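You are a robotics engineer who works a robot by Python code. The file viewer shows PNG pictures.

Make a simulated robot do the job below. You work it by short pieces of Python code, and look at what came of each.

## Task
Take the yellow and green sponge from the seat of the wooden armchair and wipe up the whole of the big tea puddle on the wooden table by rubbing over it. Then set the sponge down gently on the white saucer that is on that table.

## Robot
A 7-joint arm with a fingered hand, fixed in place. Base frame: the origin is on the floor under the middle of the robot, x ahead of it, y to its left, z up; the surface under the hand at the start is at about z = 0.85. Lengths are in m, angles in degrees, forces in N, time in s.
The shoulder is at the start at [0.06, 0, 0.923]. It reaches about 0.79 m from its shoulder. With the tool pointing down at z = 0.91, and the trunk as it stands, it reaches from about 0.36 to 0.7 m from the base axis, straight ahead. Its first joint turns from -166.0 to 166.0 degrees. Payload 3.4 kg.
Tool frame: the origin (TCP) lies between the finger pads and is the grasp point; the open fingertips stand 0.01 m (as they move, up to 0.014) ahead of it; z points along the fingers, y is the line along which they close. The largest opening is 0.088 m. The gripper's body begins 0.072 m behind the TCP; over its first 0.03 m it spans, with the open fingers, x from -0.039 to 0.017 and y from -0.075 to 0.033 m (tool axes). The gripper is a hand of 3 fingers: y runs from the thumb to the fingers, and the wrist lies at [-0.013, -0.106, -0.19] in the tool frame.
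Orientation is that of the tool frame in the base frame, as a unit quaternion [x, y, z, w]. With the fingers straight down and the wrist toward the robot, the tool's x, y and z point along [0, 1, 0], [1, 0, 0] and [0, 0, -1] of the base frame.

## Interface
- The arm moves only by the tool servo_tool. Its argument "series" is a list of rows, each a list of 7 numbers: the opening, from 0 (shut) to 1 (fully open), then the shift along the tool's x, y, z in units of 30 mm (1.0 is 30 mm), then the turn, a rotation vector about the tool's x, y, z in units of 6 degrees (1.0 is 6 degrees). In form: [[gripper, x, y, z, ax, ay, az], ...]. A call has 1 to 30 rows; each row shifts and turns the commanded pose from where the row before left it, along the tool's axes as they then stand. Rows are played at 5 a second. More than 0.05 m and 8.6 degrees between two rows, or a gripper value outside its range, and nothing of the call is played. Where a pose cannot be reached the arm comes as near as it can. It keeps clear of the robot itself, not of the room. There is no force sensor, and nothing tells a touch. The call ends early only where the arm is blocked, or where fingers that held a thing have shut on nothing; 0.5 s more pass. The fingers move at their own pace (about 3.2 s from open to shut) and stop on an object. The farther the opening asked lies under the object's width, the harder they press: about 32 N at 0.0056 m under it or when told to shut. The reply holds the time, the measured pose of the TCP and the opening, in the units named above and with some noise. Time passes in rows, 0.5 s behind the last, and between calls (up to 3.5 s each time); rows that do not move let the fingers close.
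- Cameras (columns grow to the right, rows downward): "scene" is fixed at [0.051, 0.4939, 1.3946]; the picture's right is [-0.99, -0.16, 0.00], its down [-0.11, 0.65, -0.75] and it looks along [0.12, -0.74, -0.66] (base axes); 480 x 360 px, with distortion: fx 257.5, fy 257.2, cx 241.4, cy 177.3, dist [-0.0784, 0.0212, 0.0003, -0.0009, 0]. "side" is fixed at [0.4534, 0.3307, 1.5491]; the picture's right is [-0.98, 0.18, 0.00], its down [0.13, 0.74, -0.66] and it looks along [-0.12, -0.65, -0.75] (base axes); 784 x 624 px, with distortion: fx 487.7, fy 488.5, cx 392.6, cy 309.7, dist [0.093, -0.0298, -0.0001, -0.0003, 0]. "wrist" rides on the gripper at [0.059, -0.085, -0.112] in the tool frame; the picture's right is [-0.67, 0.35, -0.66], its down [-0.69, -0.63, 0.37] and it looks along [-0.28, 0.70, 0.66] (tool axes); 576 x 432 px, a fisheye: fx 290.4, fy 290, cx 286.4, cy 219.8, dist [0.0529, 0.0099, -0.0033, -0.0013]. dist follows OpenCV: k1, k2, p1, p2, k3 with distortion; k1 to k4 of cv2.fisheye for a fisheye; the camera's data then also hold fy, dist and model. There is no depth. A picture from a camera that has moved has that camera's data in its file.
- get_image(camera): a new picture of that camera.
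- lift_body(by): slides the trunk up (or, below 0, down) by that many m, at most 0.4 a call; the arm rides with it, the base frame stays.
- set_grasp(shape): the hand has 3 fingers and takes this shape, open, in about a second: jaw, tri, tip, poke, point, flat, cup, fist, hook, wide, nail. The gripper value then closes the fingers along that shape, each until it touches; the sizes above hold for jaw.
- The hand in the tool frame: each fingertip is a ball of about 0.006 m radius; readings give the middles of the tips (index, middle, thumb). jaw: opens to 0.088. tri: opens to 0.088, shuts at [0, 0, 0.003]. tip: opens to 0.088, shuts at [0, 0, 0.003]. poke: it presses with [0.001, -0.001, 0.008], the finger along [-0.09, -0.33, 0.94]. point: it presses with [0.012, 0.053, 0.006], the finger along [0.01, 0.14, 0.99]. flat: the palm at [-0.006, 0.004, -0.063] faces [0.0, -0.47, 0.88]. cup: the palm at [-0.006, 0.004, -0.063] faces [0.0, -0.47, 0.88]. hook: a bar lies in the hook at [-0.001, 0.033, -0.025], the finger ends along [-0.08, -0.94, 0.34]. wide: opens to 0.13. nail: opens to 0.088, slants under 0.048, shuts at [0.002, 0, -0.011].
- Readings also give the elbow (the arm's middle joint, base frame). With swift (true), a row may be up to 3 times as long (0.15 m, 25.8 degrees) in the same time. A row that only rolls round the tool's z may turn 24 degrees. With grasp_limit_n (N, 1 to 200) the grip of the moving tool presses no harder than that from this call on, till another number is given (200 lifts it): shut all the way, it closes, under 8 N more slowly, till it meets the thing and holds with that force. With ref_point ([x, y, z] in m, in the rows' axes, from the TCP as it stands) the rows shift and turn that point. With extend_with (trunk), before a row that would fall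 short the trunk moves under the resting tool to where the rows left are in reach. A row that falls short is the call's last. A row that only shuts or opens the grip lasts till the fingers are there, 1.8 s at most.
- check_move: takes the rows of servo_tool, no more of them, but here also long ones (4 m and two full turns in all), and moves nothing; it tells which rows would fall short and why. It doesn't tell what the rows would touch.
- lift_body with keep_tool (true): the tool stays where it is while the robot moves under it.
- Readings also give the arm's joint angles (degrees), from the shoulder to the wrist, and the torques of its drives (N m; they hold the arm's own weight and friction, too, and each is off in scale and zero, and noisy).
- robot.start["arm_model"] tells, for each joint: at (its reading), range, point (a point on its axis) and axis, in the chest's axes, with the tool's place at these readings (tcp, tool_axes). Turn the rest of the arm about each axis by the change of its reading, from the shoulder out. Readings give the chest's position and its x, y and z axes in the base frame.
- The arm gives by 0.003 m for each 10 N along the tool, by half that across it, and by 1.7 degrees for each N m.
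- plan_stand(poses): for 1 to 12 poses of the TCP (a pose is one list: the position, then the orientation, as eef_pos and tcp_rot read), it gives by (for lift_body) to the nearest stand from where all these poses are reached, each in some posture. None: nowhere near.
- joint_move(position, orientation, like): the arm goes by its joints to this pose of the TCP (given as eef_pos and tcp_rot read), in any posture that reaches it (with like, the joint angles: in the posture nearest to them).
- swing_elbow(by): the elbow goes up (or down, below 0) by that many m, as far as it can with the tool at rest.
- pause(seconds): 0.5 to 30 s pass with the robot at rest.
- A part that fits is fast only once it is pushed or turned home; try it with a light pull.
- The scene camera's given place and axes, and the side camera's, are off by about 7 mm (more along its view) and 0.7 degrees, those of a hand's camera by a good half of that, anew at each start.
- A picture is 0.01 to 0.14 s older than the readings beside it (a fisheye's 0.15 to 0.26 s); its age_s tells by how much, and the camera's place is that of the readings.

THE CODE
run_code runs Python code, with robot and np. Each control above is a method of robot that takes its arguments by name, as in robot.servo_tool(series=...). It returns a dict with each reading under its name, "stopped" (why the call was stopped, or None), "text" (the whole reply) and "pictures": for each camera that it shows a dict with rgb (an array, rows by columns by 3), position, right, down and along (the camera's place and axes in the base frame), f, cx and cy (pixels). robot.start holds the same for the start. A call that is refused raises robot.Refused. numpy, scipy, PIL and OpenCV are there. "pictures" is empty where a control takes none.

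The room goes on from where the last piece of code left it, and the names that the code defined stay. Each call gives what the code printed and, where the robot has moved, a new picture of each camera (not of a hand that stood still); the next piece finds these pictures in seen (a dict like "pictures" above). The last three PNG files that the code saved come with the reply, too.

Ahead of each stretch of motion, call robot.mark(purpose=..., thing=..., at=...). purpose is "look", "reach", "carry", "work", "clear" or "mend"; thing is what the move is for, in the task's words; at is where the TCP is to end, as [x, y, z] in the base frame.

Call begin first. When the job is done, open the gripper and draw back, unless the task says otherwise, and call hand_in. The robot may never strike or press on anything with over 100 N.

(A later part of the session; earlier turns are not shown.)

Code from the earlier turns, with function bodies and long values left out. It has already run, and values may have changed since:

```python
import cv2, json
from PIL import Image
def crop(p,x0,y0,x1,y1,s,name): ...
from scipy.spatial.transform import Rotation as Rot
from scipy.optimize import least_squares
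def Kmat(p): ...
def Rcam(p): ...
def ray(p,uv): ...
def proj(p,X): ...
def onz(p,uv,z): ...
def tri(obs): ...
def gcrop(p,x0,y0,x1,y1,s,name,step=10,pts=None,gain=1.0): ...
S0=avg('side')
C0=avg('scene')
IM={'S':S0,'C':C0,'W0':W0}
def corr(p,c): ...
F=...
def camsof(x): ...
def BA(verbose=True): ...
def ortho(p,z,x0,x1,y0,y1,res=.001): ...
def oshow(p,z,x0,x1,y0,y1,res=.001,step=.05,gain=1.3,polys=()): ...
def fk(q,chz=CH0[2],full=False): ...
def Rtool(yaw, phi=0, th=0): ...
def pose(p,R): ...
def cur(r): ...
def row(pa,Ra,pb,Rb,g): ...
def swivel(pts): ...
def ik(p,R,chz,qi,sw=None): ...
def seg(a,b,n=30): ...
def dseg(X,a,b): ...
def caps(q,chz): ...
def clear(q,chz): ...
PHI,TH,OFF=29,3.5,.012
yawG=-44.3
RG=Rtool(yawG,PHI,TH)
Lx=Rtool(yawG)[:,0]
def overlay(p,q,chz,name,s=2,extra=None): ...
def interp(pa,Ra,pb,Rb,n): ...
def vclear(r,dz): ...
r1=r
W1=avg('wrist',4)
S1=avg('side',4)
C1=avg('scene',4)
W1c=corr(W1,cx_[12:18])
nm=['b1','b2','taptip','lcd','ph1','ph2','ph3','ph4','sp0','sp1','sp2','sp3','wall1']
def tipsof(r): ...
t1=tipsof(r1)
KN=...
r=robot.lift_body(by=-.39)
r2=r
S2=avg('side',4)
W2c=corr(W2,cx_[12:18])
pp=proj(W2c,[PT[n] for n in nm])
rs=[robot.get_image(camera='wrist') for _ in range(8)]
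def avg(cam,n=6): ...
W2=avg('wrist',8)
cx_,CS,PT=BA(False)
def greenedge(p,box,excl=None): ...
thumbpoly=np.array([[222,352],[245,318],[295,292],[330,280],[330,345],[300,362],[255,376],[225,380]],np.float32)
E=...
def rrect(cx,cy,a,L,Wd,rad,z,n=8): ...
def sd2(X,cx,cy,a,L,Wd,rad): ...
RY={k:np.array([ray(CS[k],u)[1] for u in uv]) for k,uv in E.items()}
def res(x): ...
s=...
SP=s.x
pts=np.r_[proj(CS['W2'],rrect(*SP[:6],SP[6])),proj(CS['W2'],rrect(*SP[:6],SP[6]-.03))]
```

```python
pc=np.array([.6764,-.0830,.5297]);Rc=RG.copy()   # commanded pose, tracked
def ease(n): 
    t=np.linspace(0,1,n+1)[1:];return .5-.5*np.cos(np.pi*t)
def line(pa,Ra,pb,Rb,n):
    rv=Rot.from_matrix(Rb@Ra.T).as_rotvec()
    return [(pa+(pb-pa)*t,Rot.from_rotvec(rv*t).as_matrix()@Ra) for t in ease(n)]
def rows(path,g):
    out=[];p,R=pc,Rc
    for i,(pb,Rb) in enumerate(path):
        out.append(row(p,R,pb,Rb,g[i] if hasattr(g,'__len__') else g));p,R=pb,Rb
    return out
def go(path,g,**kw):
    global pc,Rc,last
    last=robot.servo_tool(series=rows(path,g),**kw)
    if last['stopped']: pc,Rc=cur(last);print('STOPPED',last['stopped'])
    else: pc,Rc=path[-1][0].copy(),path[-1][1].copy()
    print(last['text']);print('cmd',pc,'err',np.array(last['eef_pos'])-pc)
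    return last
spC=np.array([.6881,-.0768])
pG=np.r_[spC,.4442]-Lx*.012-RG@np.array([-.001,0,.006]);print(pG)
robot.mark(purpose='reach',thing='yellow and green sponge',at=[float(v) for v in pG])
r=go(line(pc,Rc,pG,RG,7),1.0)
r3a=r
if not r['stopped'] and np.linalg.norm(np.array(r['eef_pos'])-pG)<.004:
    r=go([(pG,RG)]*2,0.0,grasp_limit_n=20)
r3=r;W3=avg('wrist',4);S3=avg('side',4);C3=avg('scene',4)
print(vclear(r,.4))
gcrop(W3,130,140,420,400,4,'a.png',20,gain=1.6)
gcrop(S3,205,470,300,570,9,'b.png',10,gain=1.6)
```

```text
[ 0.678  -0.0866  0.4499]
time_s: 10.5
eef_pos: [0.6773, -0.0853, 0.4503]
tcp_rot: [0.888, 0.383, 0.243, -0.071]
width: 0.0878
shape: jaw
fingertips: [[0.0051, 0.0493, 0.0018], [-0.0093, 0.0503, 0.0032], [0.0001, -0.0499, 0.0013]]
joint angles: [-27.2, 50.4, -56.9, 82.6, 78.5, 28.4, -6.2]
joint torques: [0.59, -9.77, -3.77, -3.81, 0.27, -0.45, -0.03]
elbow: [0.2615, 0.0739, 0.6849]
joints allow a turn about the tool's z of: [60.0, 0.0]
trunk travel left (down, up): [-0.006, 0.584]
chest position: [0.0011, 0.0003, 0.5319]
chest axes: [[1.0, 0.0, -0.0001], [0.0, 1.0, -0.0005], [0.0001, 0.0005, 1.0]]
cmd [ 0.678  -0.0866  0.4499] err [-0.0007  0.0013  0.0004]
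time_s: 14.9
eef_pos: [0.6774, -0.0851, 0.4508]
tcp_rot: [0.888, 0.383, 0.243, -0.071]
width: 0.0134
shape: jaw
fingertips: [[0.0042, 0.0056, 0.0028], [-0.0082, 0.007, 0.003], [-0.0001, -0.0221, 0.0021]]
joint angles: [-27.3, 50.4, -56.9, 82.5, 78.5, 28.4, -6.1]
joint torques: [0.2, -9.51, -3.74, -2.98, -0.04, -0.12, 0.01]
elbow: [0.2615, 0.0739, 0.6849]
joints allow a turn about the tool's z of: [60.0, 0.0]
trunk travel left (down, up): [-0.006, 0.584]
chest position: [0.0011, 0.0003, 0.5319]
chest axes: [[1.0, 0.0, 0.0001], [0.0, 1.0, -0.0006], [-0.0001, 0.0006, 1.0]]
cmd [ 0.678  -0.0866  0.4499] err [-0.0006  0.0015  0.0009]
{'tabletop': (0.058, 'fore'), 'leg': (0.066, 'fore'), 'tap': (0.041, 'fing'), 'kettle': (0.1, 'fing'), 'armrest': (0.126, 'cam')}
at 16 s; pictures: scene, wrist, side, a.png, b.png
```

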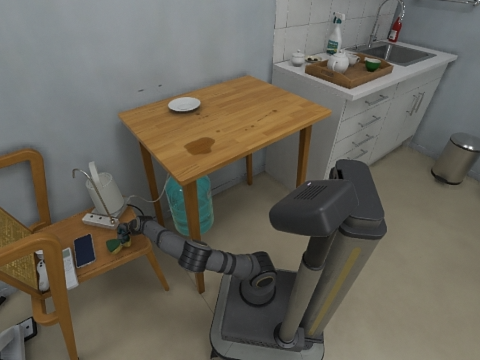

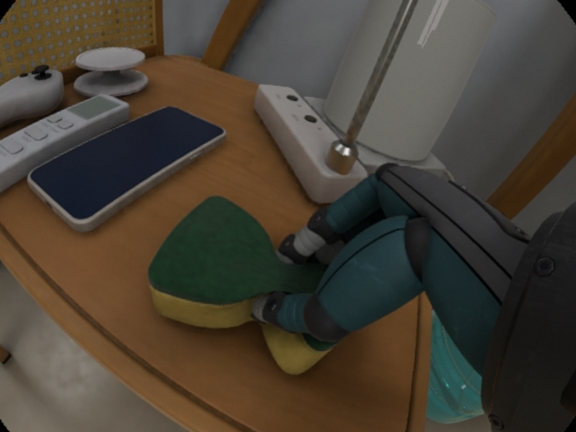

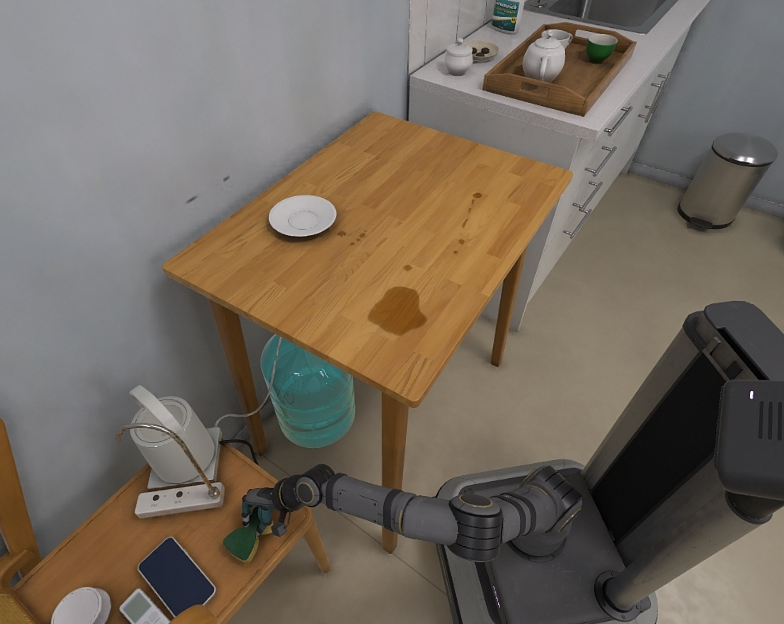

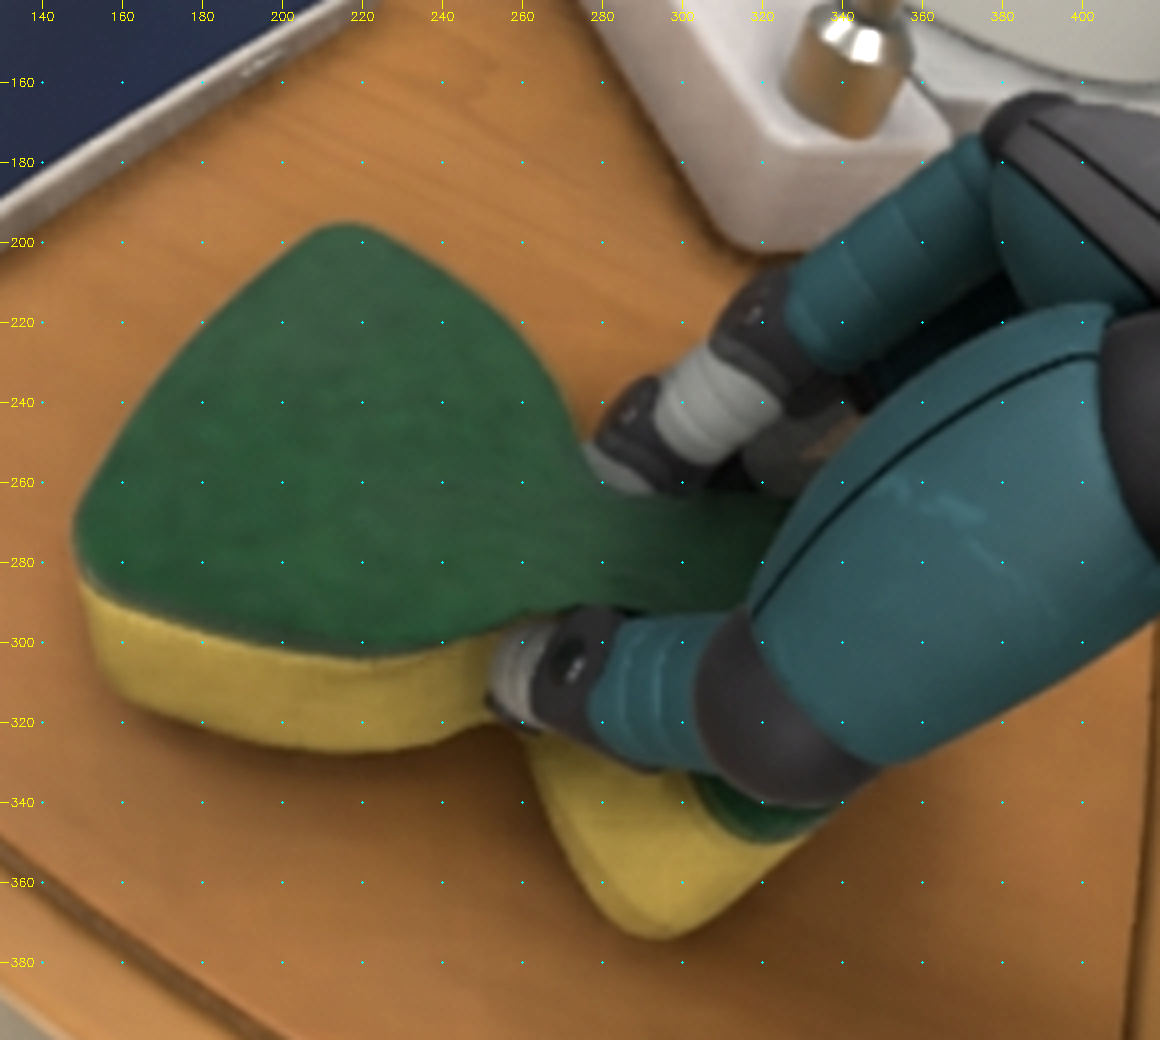

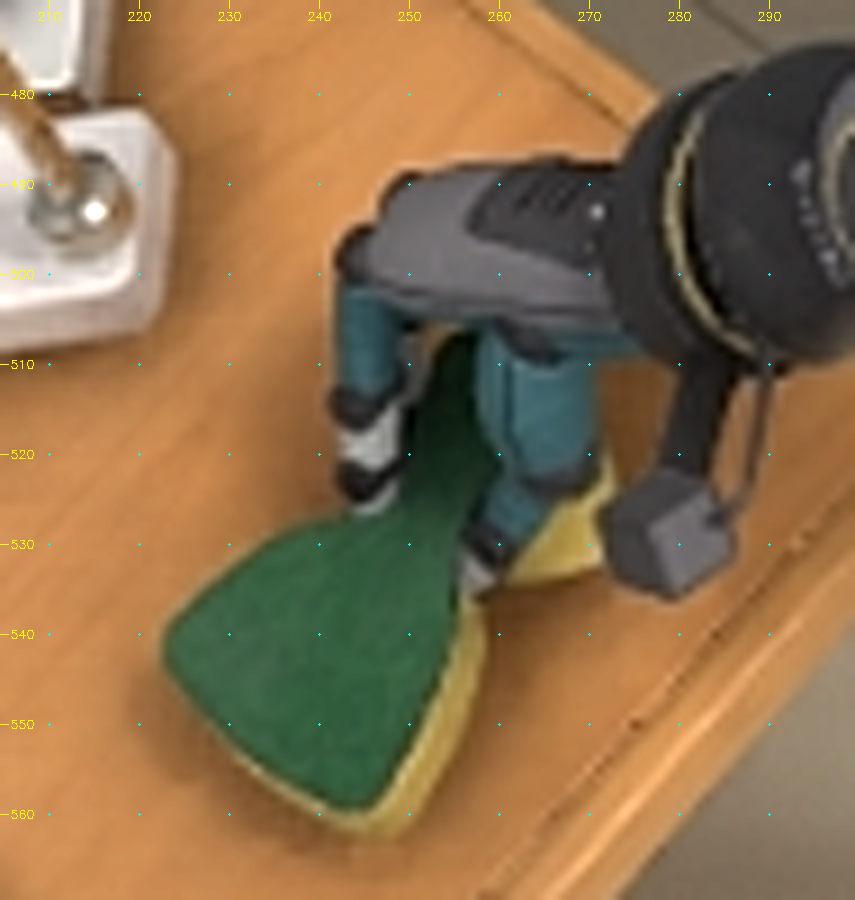

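```python
robot.mark(purpose='mend',thing='yellow and green sponge',at=[float(v) for v in pG])
G=0.47
r=go([(pG,RG)],G)
r4=r;W4=avg('wrist',4);S4=avg('side',4);C4=avg('scene',4)
gcrop(W4,130,140,420,400,4,'a.png',20,gain=1.6)
gcrop(S4,205,470,300,570,9,'b.png',10,gain=1.6)
print(tipsof(r))
```

```text
time_s: 17.2
eef_pos: [0.6774, -0.0852, 0.4498]
tcp_rot: [0.888, 0.383, 0.243, -0.071]
width: 0.0367
shape: jaw
fingertips: [[0.0049, 0.0228, 0.0026], [-0.0093, 0.0266, 0.0024], [0.0017, -0.0158, 0.0002]]
joint angles: [-27.2, 50.4, -56.8, 82.5, 78.6, 28.3, -6.3]
joint torques: [0.19, -10.27, -4.1, -3.59, 0.18, -0.39, 0.04]
elbow: [0.2615, 0.0739, 0.6849]
joints allow a turn about the tool's z of: [60.0, 0.0]
trunk travel left (down, up): [-0.006, 0.584]
chest position: [0.0011, 0.0003, 0.5319]
chest axes: [[1.0, 0.0, -0.0001], [0.0, 1.0, -0.0005], [0.0001, 0.0005, 1.0]]
cmd [ 0.678  -0.0866  0.4499] err [-0.0006  0.0014 -0.0001]
[[ 0.6976 -0.0971  0.4513]
 [ 0.6919 -0.109   0.4448]
 [ 0.6672 -0.073   0.4495]]
at 17 s; pictures: scene, wrist, side, a.png, b.png
```

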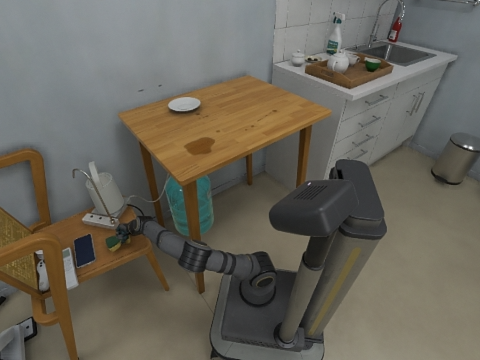

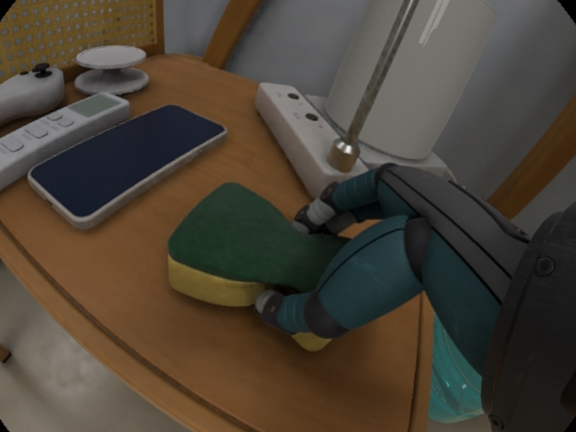

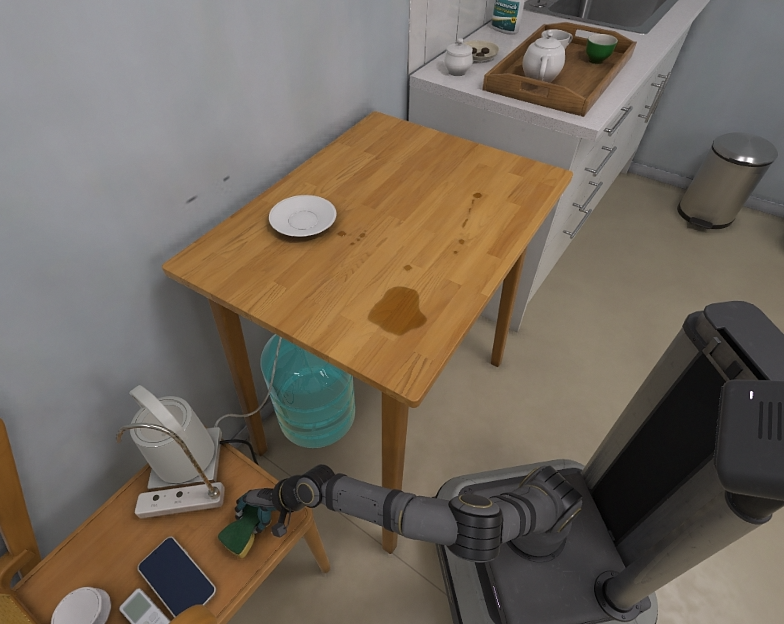

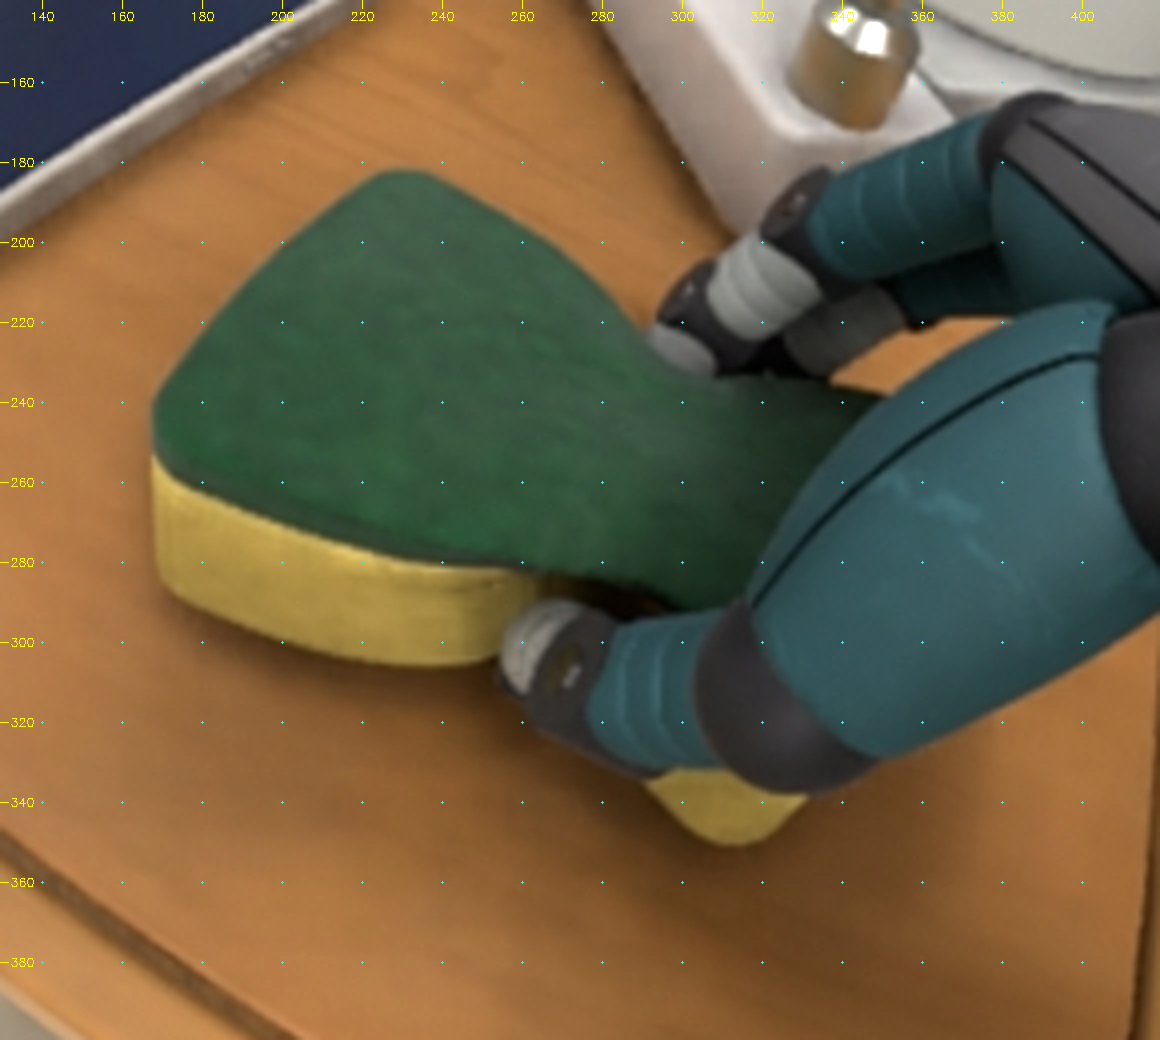

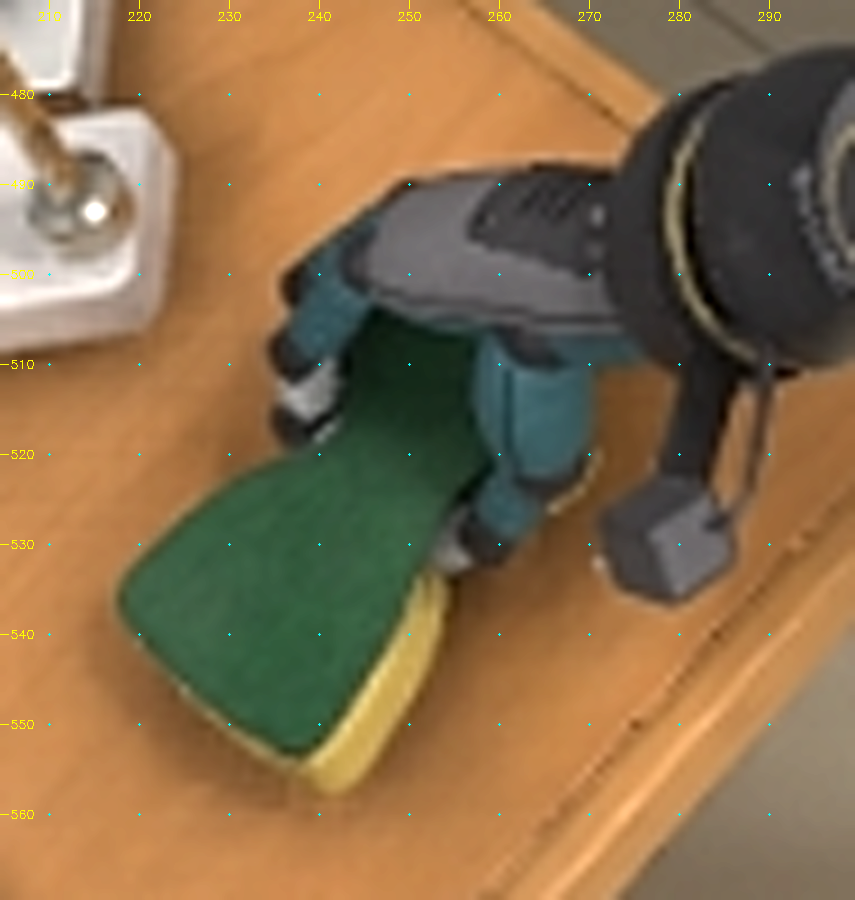

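```python
robot.mark(purpose='carry',thing='yellow and green sponge',at=[.37,-.22,.89])
r=robot.lift_body(by=.4);print(r['text']);pc=pc+[0,0,.4]
r5=r;W5=avg('wrist',4);S5=avg('side',4);C5=avg('scene',4)
gcrop(W5,130,140,420,400,4,'a.png',20,gain=1.6)
u_=proj(CS['S'],pc)[0].astype(int);gcrop(S5,u_[0]-70,u_[1]-60,u_[0]+60,u_[1]+70,8,'b.png',10,gain=1.6)
u_=proj(CS['C'],pc)[0].astype(int);gcrop(C5,u_[0]-35,u_[1]-30,u_[0]+35,u_[1]+30,14,'c.png',5,gain=1.6)
```

```text
time_s: 22.7
eef_pos: [0.6781, -0.0864, 0.8496]
tcp_rot: [0.888, 0.384, 0.243, -0.071]
width: 0.0389
shape: jaw
fingertips: [[0.0042, 0.0262, 0.0035], [-0.0081, 0.027, 0.0041], [0.0001, -0.0258, 0.0032]]
joint angles: [-27.7, 51.0, -57.8, 82.6, 79.6, 28.9, -6.6]
joint torques: [0.02, -10.61, -4.35, -3.78, 0.11, -0.32, 0.06]
elbow: [0.2618, 0.0745, 1.0804]
trunk travel left (down, up): [-0.406, 0.184]
chest position: [0.0004, 0.0, 0.932]
chest axes: [[1.0, 0.0, -0.0001], [0.0, 1.0, -0.0006], [0.0001, 0.0006, 1.0]]
at 23 s; pictures: scene, wrist, side, a.png, b.png, c.png
```

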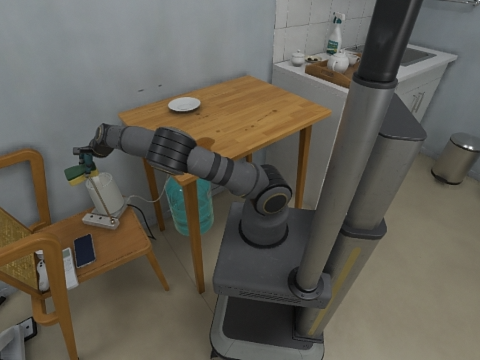

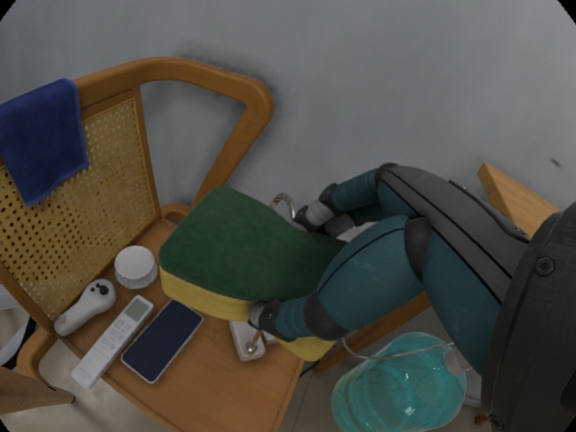

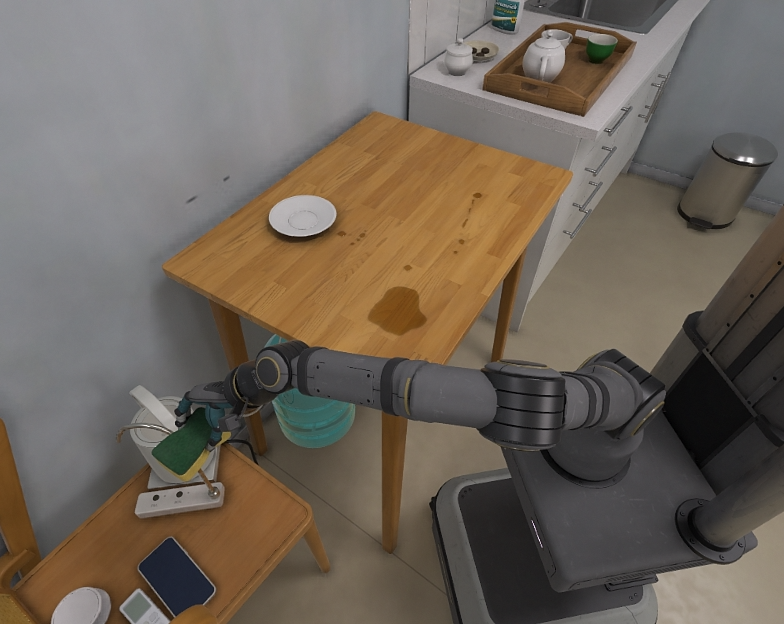

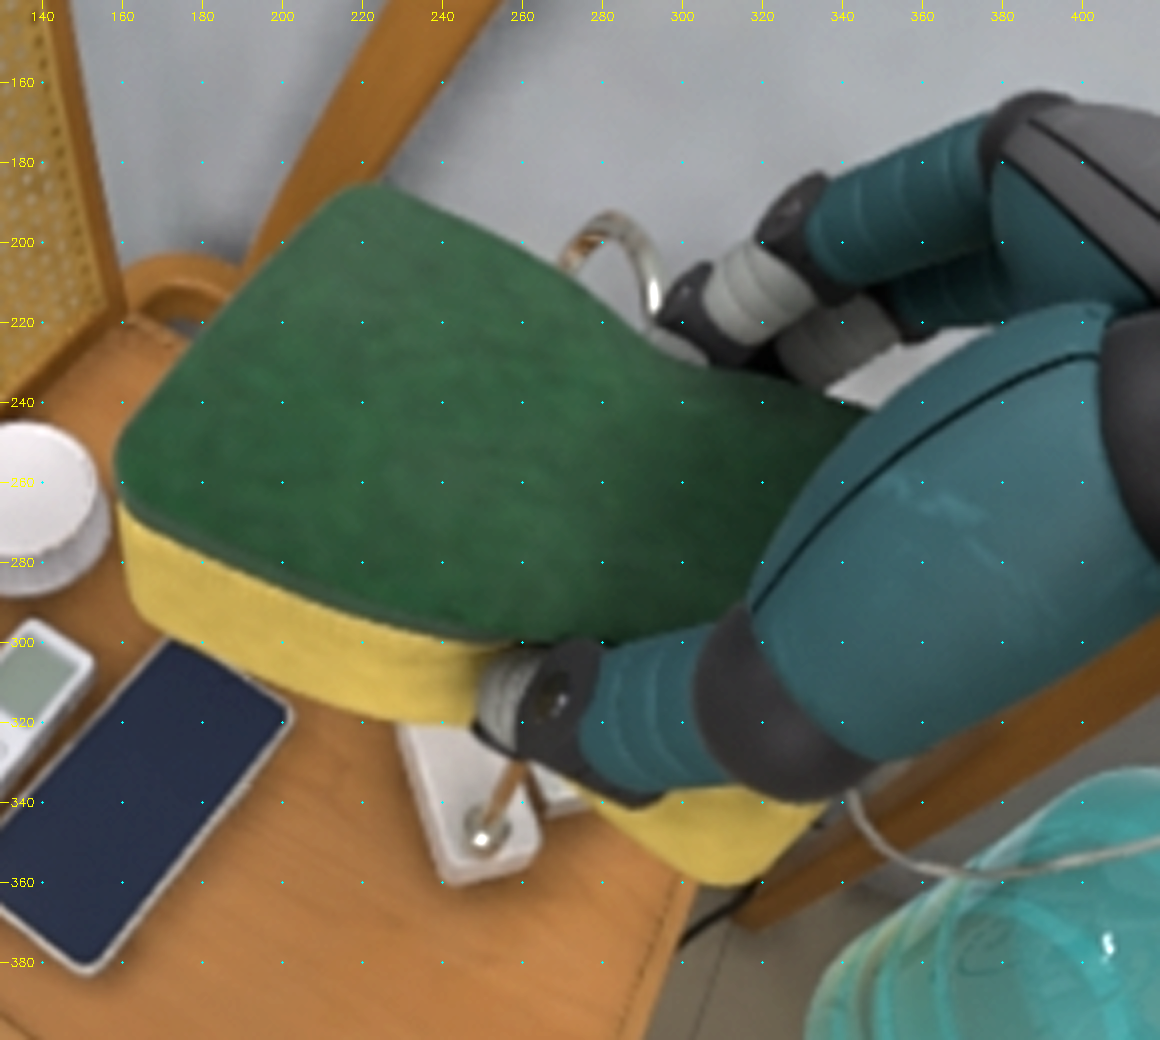

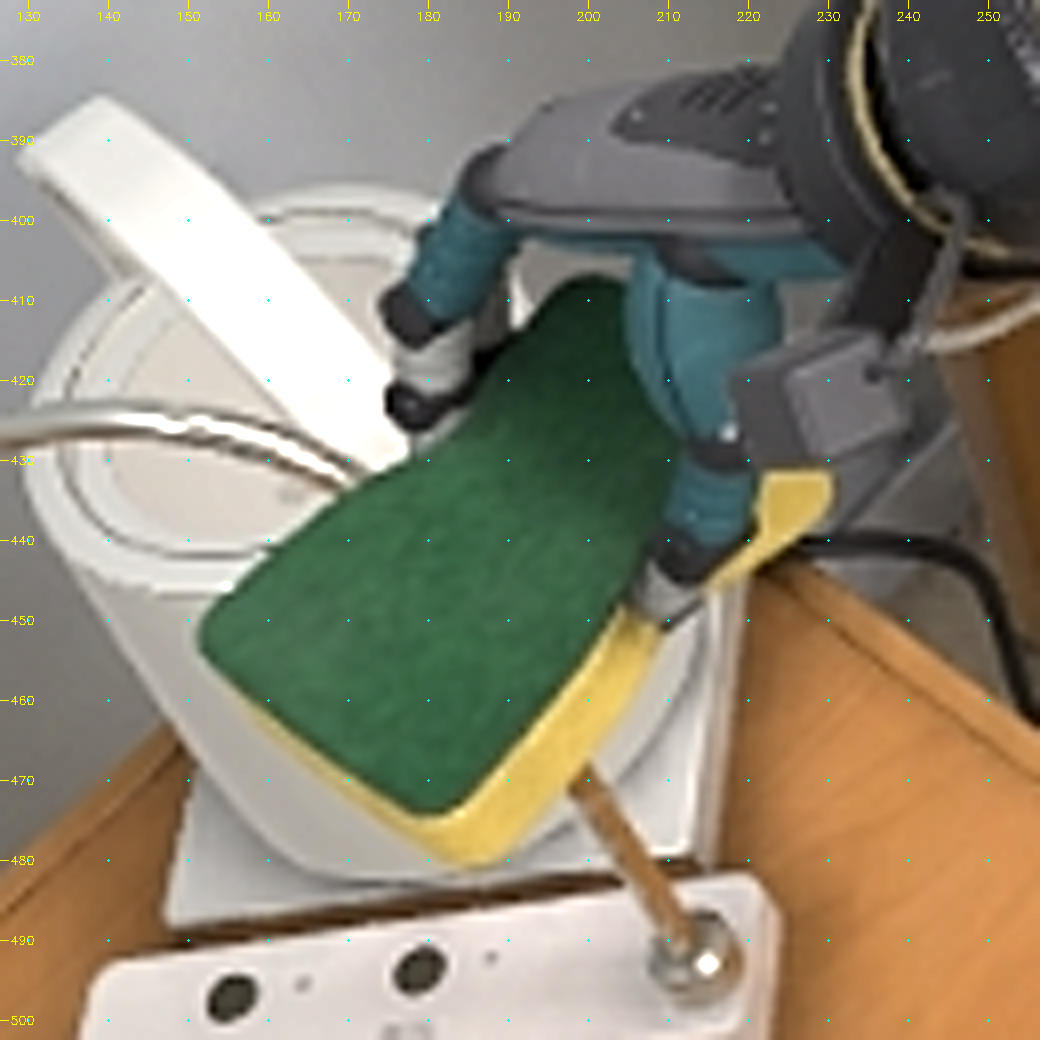

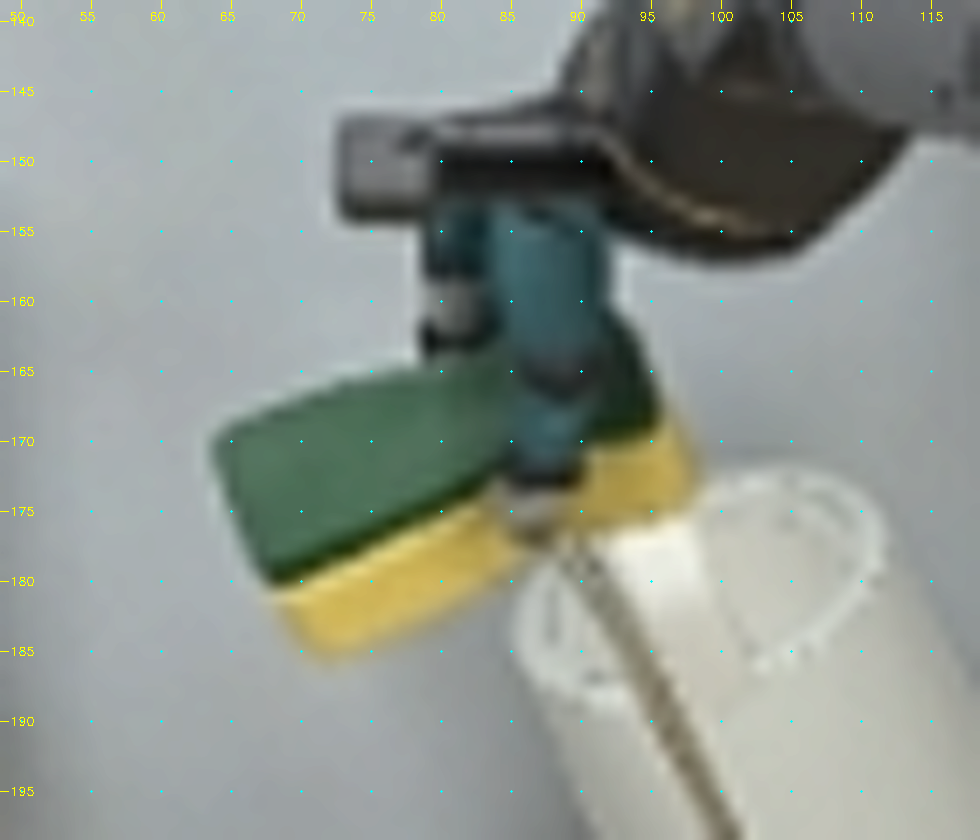

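```python
W5c=corr(W5,cx_[12:18]);p5,R5=cur(r5);B=np.c_[Lx,Rtool(yawG)[:,1],[0,0,1]]
for n,o in {'sp3 top':[(221,185.3),(151.3,452),(63.8,169.7)],'sp2 bnd':[(161,268),(180,474.4),(68,180.5)],'sp2 bot':[(165,293),(185,481),(71.7,186)],'sp1 bot':[(312,361),(230.5,435),(98.3,174.5)]}.items():
    X,e=tri(list(zip([W5c,CS['S'],CS['C']],o)));print(n,(X-pc)@B,np.round(e,4))
print((tipsof(r5)-p5)@B)
ZT=.8487
im,gx,gy=ortho(dict(CS['S'],rgb=S2['rgb']),ZT,.2,.46,-.42,-.16,.001)
def pudmask(im):
    f=cv2.GaussianBlur(im.astype(np.float32),(0,0),1);return (f[...,2]/f[...,0]<.27)
m=pudmask(im);n,l,st,_=cv2.connectedComponentsWithStats(m.astype(np.uint8));m=l==(1+st[1:,4].argmax())
PUD=np.c_[gx[m],gy[m]];print(len(PUD),PUD.mean(0),PUD.min(0),PUD.max(0));print(cv2.minEnclosingCircle(PUD.astype(np.float32)))
v=im.copy();v[cv2.Canny(m.astype(np.uint8)*255,50,100)>0]=[255,0,0];Image.fromarray(cv2.resize(v,None,fx=3,fy=3)).save('a.png')
q=np.array(r5['joint angles'])
for yw in [-20,-30,-44]:
    qq=q.copy();R=Rtool(yw,PHI,TH);pa,Ra=pc,Rc
    for tg in [(.38,-.25,.89),(.26,-.24,.87),(.28,-.34,.87),(.39,-.32,.87),(.26,-.24,.87)]:
        tg=np.array(tg)-Rtool(yw)[:,0]*.014
        for p_,R_ in interp(pa,Ra,tg,R,12): qq,e=ik(p_,R_,.932,qq)
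        pa,Ra=tg,R;pts=fk(qq,.932,True)[2];print(yw,tg,qq.round(0),round(e,1),pts[3],round(swivel(pts)))
```

```text
sp3 top [0.0576 0.0307 0.0071] [0.002  0.0016 0.0014]
sp2 bnd [ 0.0563 -0.0291 -0.001 ] [0.0029 0.0007 0.0023]
sp2 bot [ 0.0555 -0.0286 -0.026 ] [0.0027 0.0012 0.0016]
sp1 bot [-0.0318 -0.0316 -0.0181] [0.0012 0.0015 0.0003]
[[ 0.0054  0.0262  0.0006]
 [-0.005   0.0274 -0.0059]
 [ 0.0016 -0.0256 -0.0043]]
8580 [ 0.3244 -0.2863] [ 0.279 -0.348] [ 0.382 -0.227]
((0.3212471306324005, -0.2869257926940918), 0.061367686837911606)
-20 [ 0.3752 -0.2632  0.89  ] [  4.  23. -67. 112.  76.  73. -74.] 0.0 [ 0.1722 -0.0395  1.1662] 22
-20 [ 0.2552 -0.2532  0.87  ] [  8.  13. -77. 125.  65.  76. -87.] 0.0 [ 0.1224 -0.0427  1.1837] 14
-20 [ 0.2752 -0.3532  0.87  ] [ 34.  38. -60.  99.  78.  91. -85.] 0.0 [ 0.1864 -0.1213  1.1278] 33
-20 [ 0.3852 -0.3332  0.87  ] [ 23.  39. -57.  94.  84.  81. -74.] 0.0 [ 0.2127 -0.0958  1.1229] 32
-20 [ 0.2552 -0.2532  0.87  ] [  9.  12. -76. 125.  64.  75. -87.] 0.0 [ 0.1182 -0.0431  1.1846] 13
-30 [ 0.373  -0.2621  0.89  ] [ -6.  15. -73. 119.  75.  60. -68.] 0.0 [ 0.1417 -0.0246  1.1805] 16
-30 [ 0.253  -0.2521  0.87  ] [  1. -11. -77. 132.  49.  53. -71.] 0.0 [ 0.0167 -0.0331  1.1894] -11
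-30 [ 0.273  -0.3521  0.87  ] [ -49.  -31. -119.  106.   28.   49.  -55.] 0.0 [-0.0143 -0.1314  1.1478] -27
-30 [ 0.383  -0.3321  0.87  ] [ -69.  -33. -122.  103.   26.   38.  -43.] 0.0 [ 0.0303 -0.1561  1.1418] -28
-30 [ 0.253  -0.2521  0.87  ] [ -6. -21. -81. 132.  38.  47. -63.] 0.0 [-0.0232 -0.0427  1.1781] -21
-44 [ 0.3703 -0.2601  0.89  ] [-19.  -9. -74. 127.  55.  29. -48.] 0.0 [ 0.0407 -0.0415  1.191 ] -9
-44 [ 0.2503 -0.2501  0.87  ] [ 11. -28. -64. 140.  34.  33. -50.] 0.0 [-0.0517 -0.0109  1.1701] -26
-44 [ 0.2703 -0.3501  0.87  ] [ -36.  -27. -107.  117.   31.   36.  -48.] 0.0 [-0.0245 -0.1007  1.1602] -26
-44 [ 0.3803 -0.3301  0.87  ] [ -61.  -26. -115.  113.   30.   24.  -35.] 0.0 [ 0.0237 -0.1281  1.1591] -25
-44 [ 0.2503 -0.2501  0.87  ] [  7. -31. -66. 140.  27.  31. -44.] 0.0 [-0.0677 -0.0165  1.1616] -31
at 23 s; pictures: a.png
```

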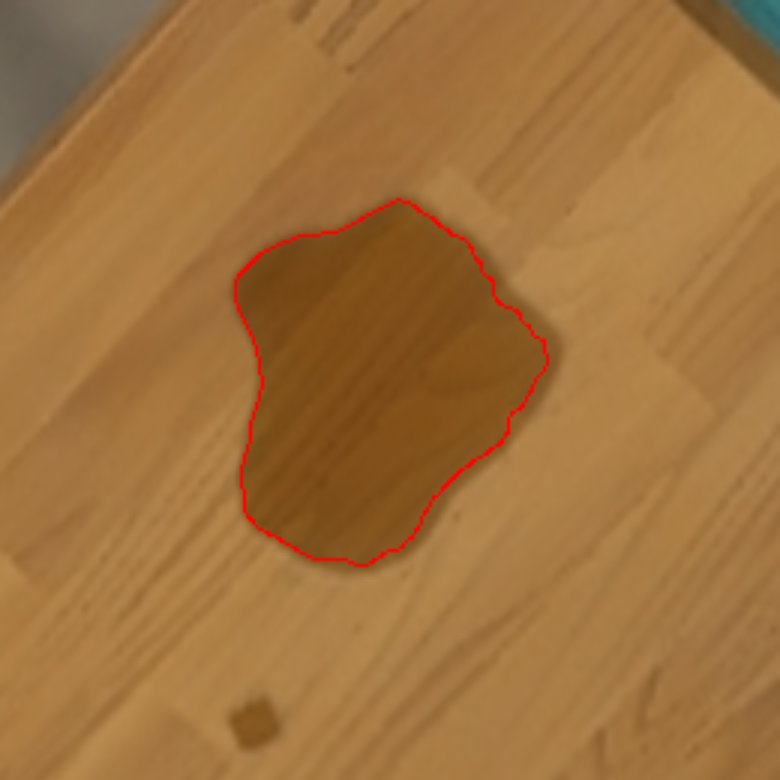

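```python
yawW=-15;RW=Rtool(yawW,PHI,TH);LW=Rtool(yawW)[:,0];YW=Rtool(yawW)[:,1]
PC=np.array([.325,-.2855,0]);ZW=.8677
def wp(l,y,z=None): return PC+LW*(l-.012)+YW*y+np.array([0,0,ZW if z is None else z])
ly=np.c_[(PUD-PC[:2])@LW[:2],(PUD-PC[:2])@YW[:2]];print(ly.min(0),ly.max(0))
p1=wp(.036,.062)
def sm(t): t=np.clip(t,0,1);return .5-.5*np.cos(np.pi*t)
N=20;path=[]
for i in range(1,N+1):
    a=sm(i/16);p=pc+(p1-pc)*a
    p[2]=pc[2]+(.915-pc[2])*sm(i/7)+(ZW-.915)*sm((i-11)/9)
    path.append((p,Rtool(yawG+(yawW-yawG)*sm(i/13),PHI,TH)))
qq=np.array(r5['joint angles'])
for p,R in path:
    qq,e=ik(p,R,.932,qq);print(p,round(float((p[:2]-[.337,-.075])@[.675,.738]),3),qq.round(0),clear(qq,.932)['tabletop'])
ck=robot.check_move(series=rows(path,G));print(ck['text'])
if ck['text'].startswith('every row'):
    robot.mark(purpose='carry',thing='yellow and green sponge',at=[float(v) for v in p1])
    r=go(path,G)
    r6=r;W6=avg('wrist',4);S6=avg('side',4);C6=avg('scene',4)
    def views(W,S,C):
        gcrop(W,100,120,420,420,3.5,'a.png',20,gain=1.5)
        u_=proj(CS['S'],pc)[0].astype(int);gcrop(S,u_[0]-80,u_[1]-70,u_[0]+90,u_[1]+70,7,'b.png',10,gain=1.4)
        u_=proj(CS['C'],pc)[0].astype(int);gcrop(C,u_[0]-40,u_[1]-30,u_[0]+45,u_[1]+30,13,'c.png',5,gain=1.4)
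    views(W6,S6,C6)
```

```text
[-0.0636 -0.0531] [0.0588 0.0536]
[ 0.6753 -0.0884  0.8531] 0.218 [-28.  50. -58.  83.  79.  29.  -7.] (np.float64(0.141), 'wrist')
[ 0.6671 -0.0939  0.8622] 0.209 [-27.  48. -58.  85.  80.  30. -11.] (np.float64(0.136), 'wrist')
[ 0.6539 -0.1028  0.8752] 0.193 [-27.  44. -58.  87.  80.  32. -15.] (np.float64(0.13), 'wrist')
[ 0.636  -0.1147  0.8897] 0.173 [-26.  40. -59.  90.  80.  35. -21.] (np.float64(0.123), 'wrist')
[ 0.6143 -0.1292  0.9027] 0.147 [-24.  36. -59.  93.  80.  39. -28.] (np.float64(0.117), 'wrist')
[ 0.5895 -0.1458  0.9118] 0.118 [-21.  32. -60.  95.  80.  43. -34.] (np.float64(0.111), 'wrist')
[ 0.5626 -0.1638  0.915 ] 0.087 [-18.  29. -60.  98.  80.  48. -41.] (np.float64(0.086), 'thumb')
[ 0.5346 -0.1825  0.915 ] 0.054 [-14.  27. -60. 100.  79.  53. -48.] (np.float64(0.063), 'thumb')
[ 0.5066 -0.2012  0.915 ] 0.021 [ -9.  26. -60. 101.  79.  59. -54.] (np.float64(0.052), 'thumb')
[ 0.4797 -0.2192  0.915 ] -0.01 [ -5.  26. -61. 101.  78.  65. -59.] (np.float64(0.057), 'fing')
[ 0.4549 -0.2358  0.915 ] -0.039 [ -0.  26. -61. 101.  77.  70. -63.] (np.float64(0.058), 'fing')
[ 0.4331 -0.2503  0.9136] -0.064 [  4.  27. -61. 101.  77.  74. -66.] (np.float64(0.066), 'fing')
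[ 0.4153 -0.2622  0.9095] -0.085 [  7.  28. -61. 101.  77.  76. -69.] (np.float64(0.075), 'fing')
[ 0.402  -0.2711  0.9032] -0.101 [  9.  28. -61. 102.  77.  78. -71.] (np.float64(0.083), 'fing')
[ 0.3939 -0.2765  0.8955] -0.11 [ 11.  29. -61. 102.  78.  79. -73.] (np.float64(0.087), 'fing')
[ 0.3911 -0.2784  0.8872] -0.114 [ 12.  30. -60. 103.  78.  79. -75.] (np.float64(0.086), 'fing')
[ 0.3911 -0.2784  0.8795] -0.114 [ 13.  31. -59. 103.  79.  79. -76.] (np.float64(0.083), 'fing')
[ 0.3911 -0.2784  0.8732] -0.114 [ 13.  32. -59. 104.  80.  78. -77.] (np.float64(0.08), 'fing')
[ 0.3911 -0.2784  0.8691] -0.114 [ 13.  32. -59. 104.  80.  78. -77.] (np.float64(0.079), 'fing')
[ 0.3911 -0.2784  0.8677] -0.114 [ 13.  32. -58. 104.  80.  78. -77.] (np.float64(0.079), 'fing')
every row is in reach
fingertips at the last pose, as now bent (base frame): [[0.418, -0.279, 0.869], [0.416, -0.291, 0.862], [0.366, -0.27, 0.864]]
time_s: 27.0
eef_pos: [0.39, -0.2777, 0.8693]
tcp_rot: [0.763, 0.594, 0.217, -0.128]
width: 0.0393
shape: jaw
fingertips: [[0.0042, 0.0262, 0.0035], [-0.0081, 0.027, 0.0041], [0.0001, -0.0258, 0.0032]]
joint angles: [14.2, 31.5, -57.5, 104.1, 79.6, 77.7, -77.4]
joint torques: [0.57, -6.45, -2.25, -3.0, 0.22, 0.16, -0.03]
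elbow: [0.1998, -0.0639, 1.147]
joints allow a turn about the tool's z of: [150.0, -90.0]
trunk travel left (down, up): [-0.406, 0.184]
chest position: [-0.0005, 0.0, 0.9315]
chest axes: [[1.0, 0.0, 0.0005], [0.0, 1.0, -0.0001], [-0.0005, 0.0001, 1.0]]
cmd [ 0.3911 -0.2784  0.8677] err [-0.0011  0.0007  0.0016]
at 27 s; pictures: scene, wrist, side, a.png, b.png, c.png
```

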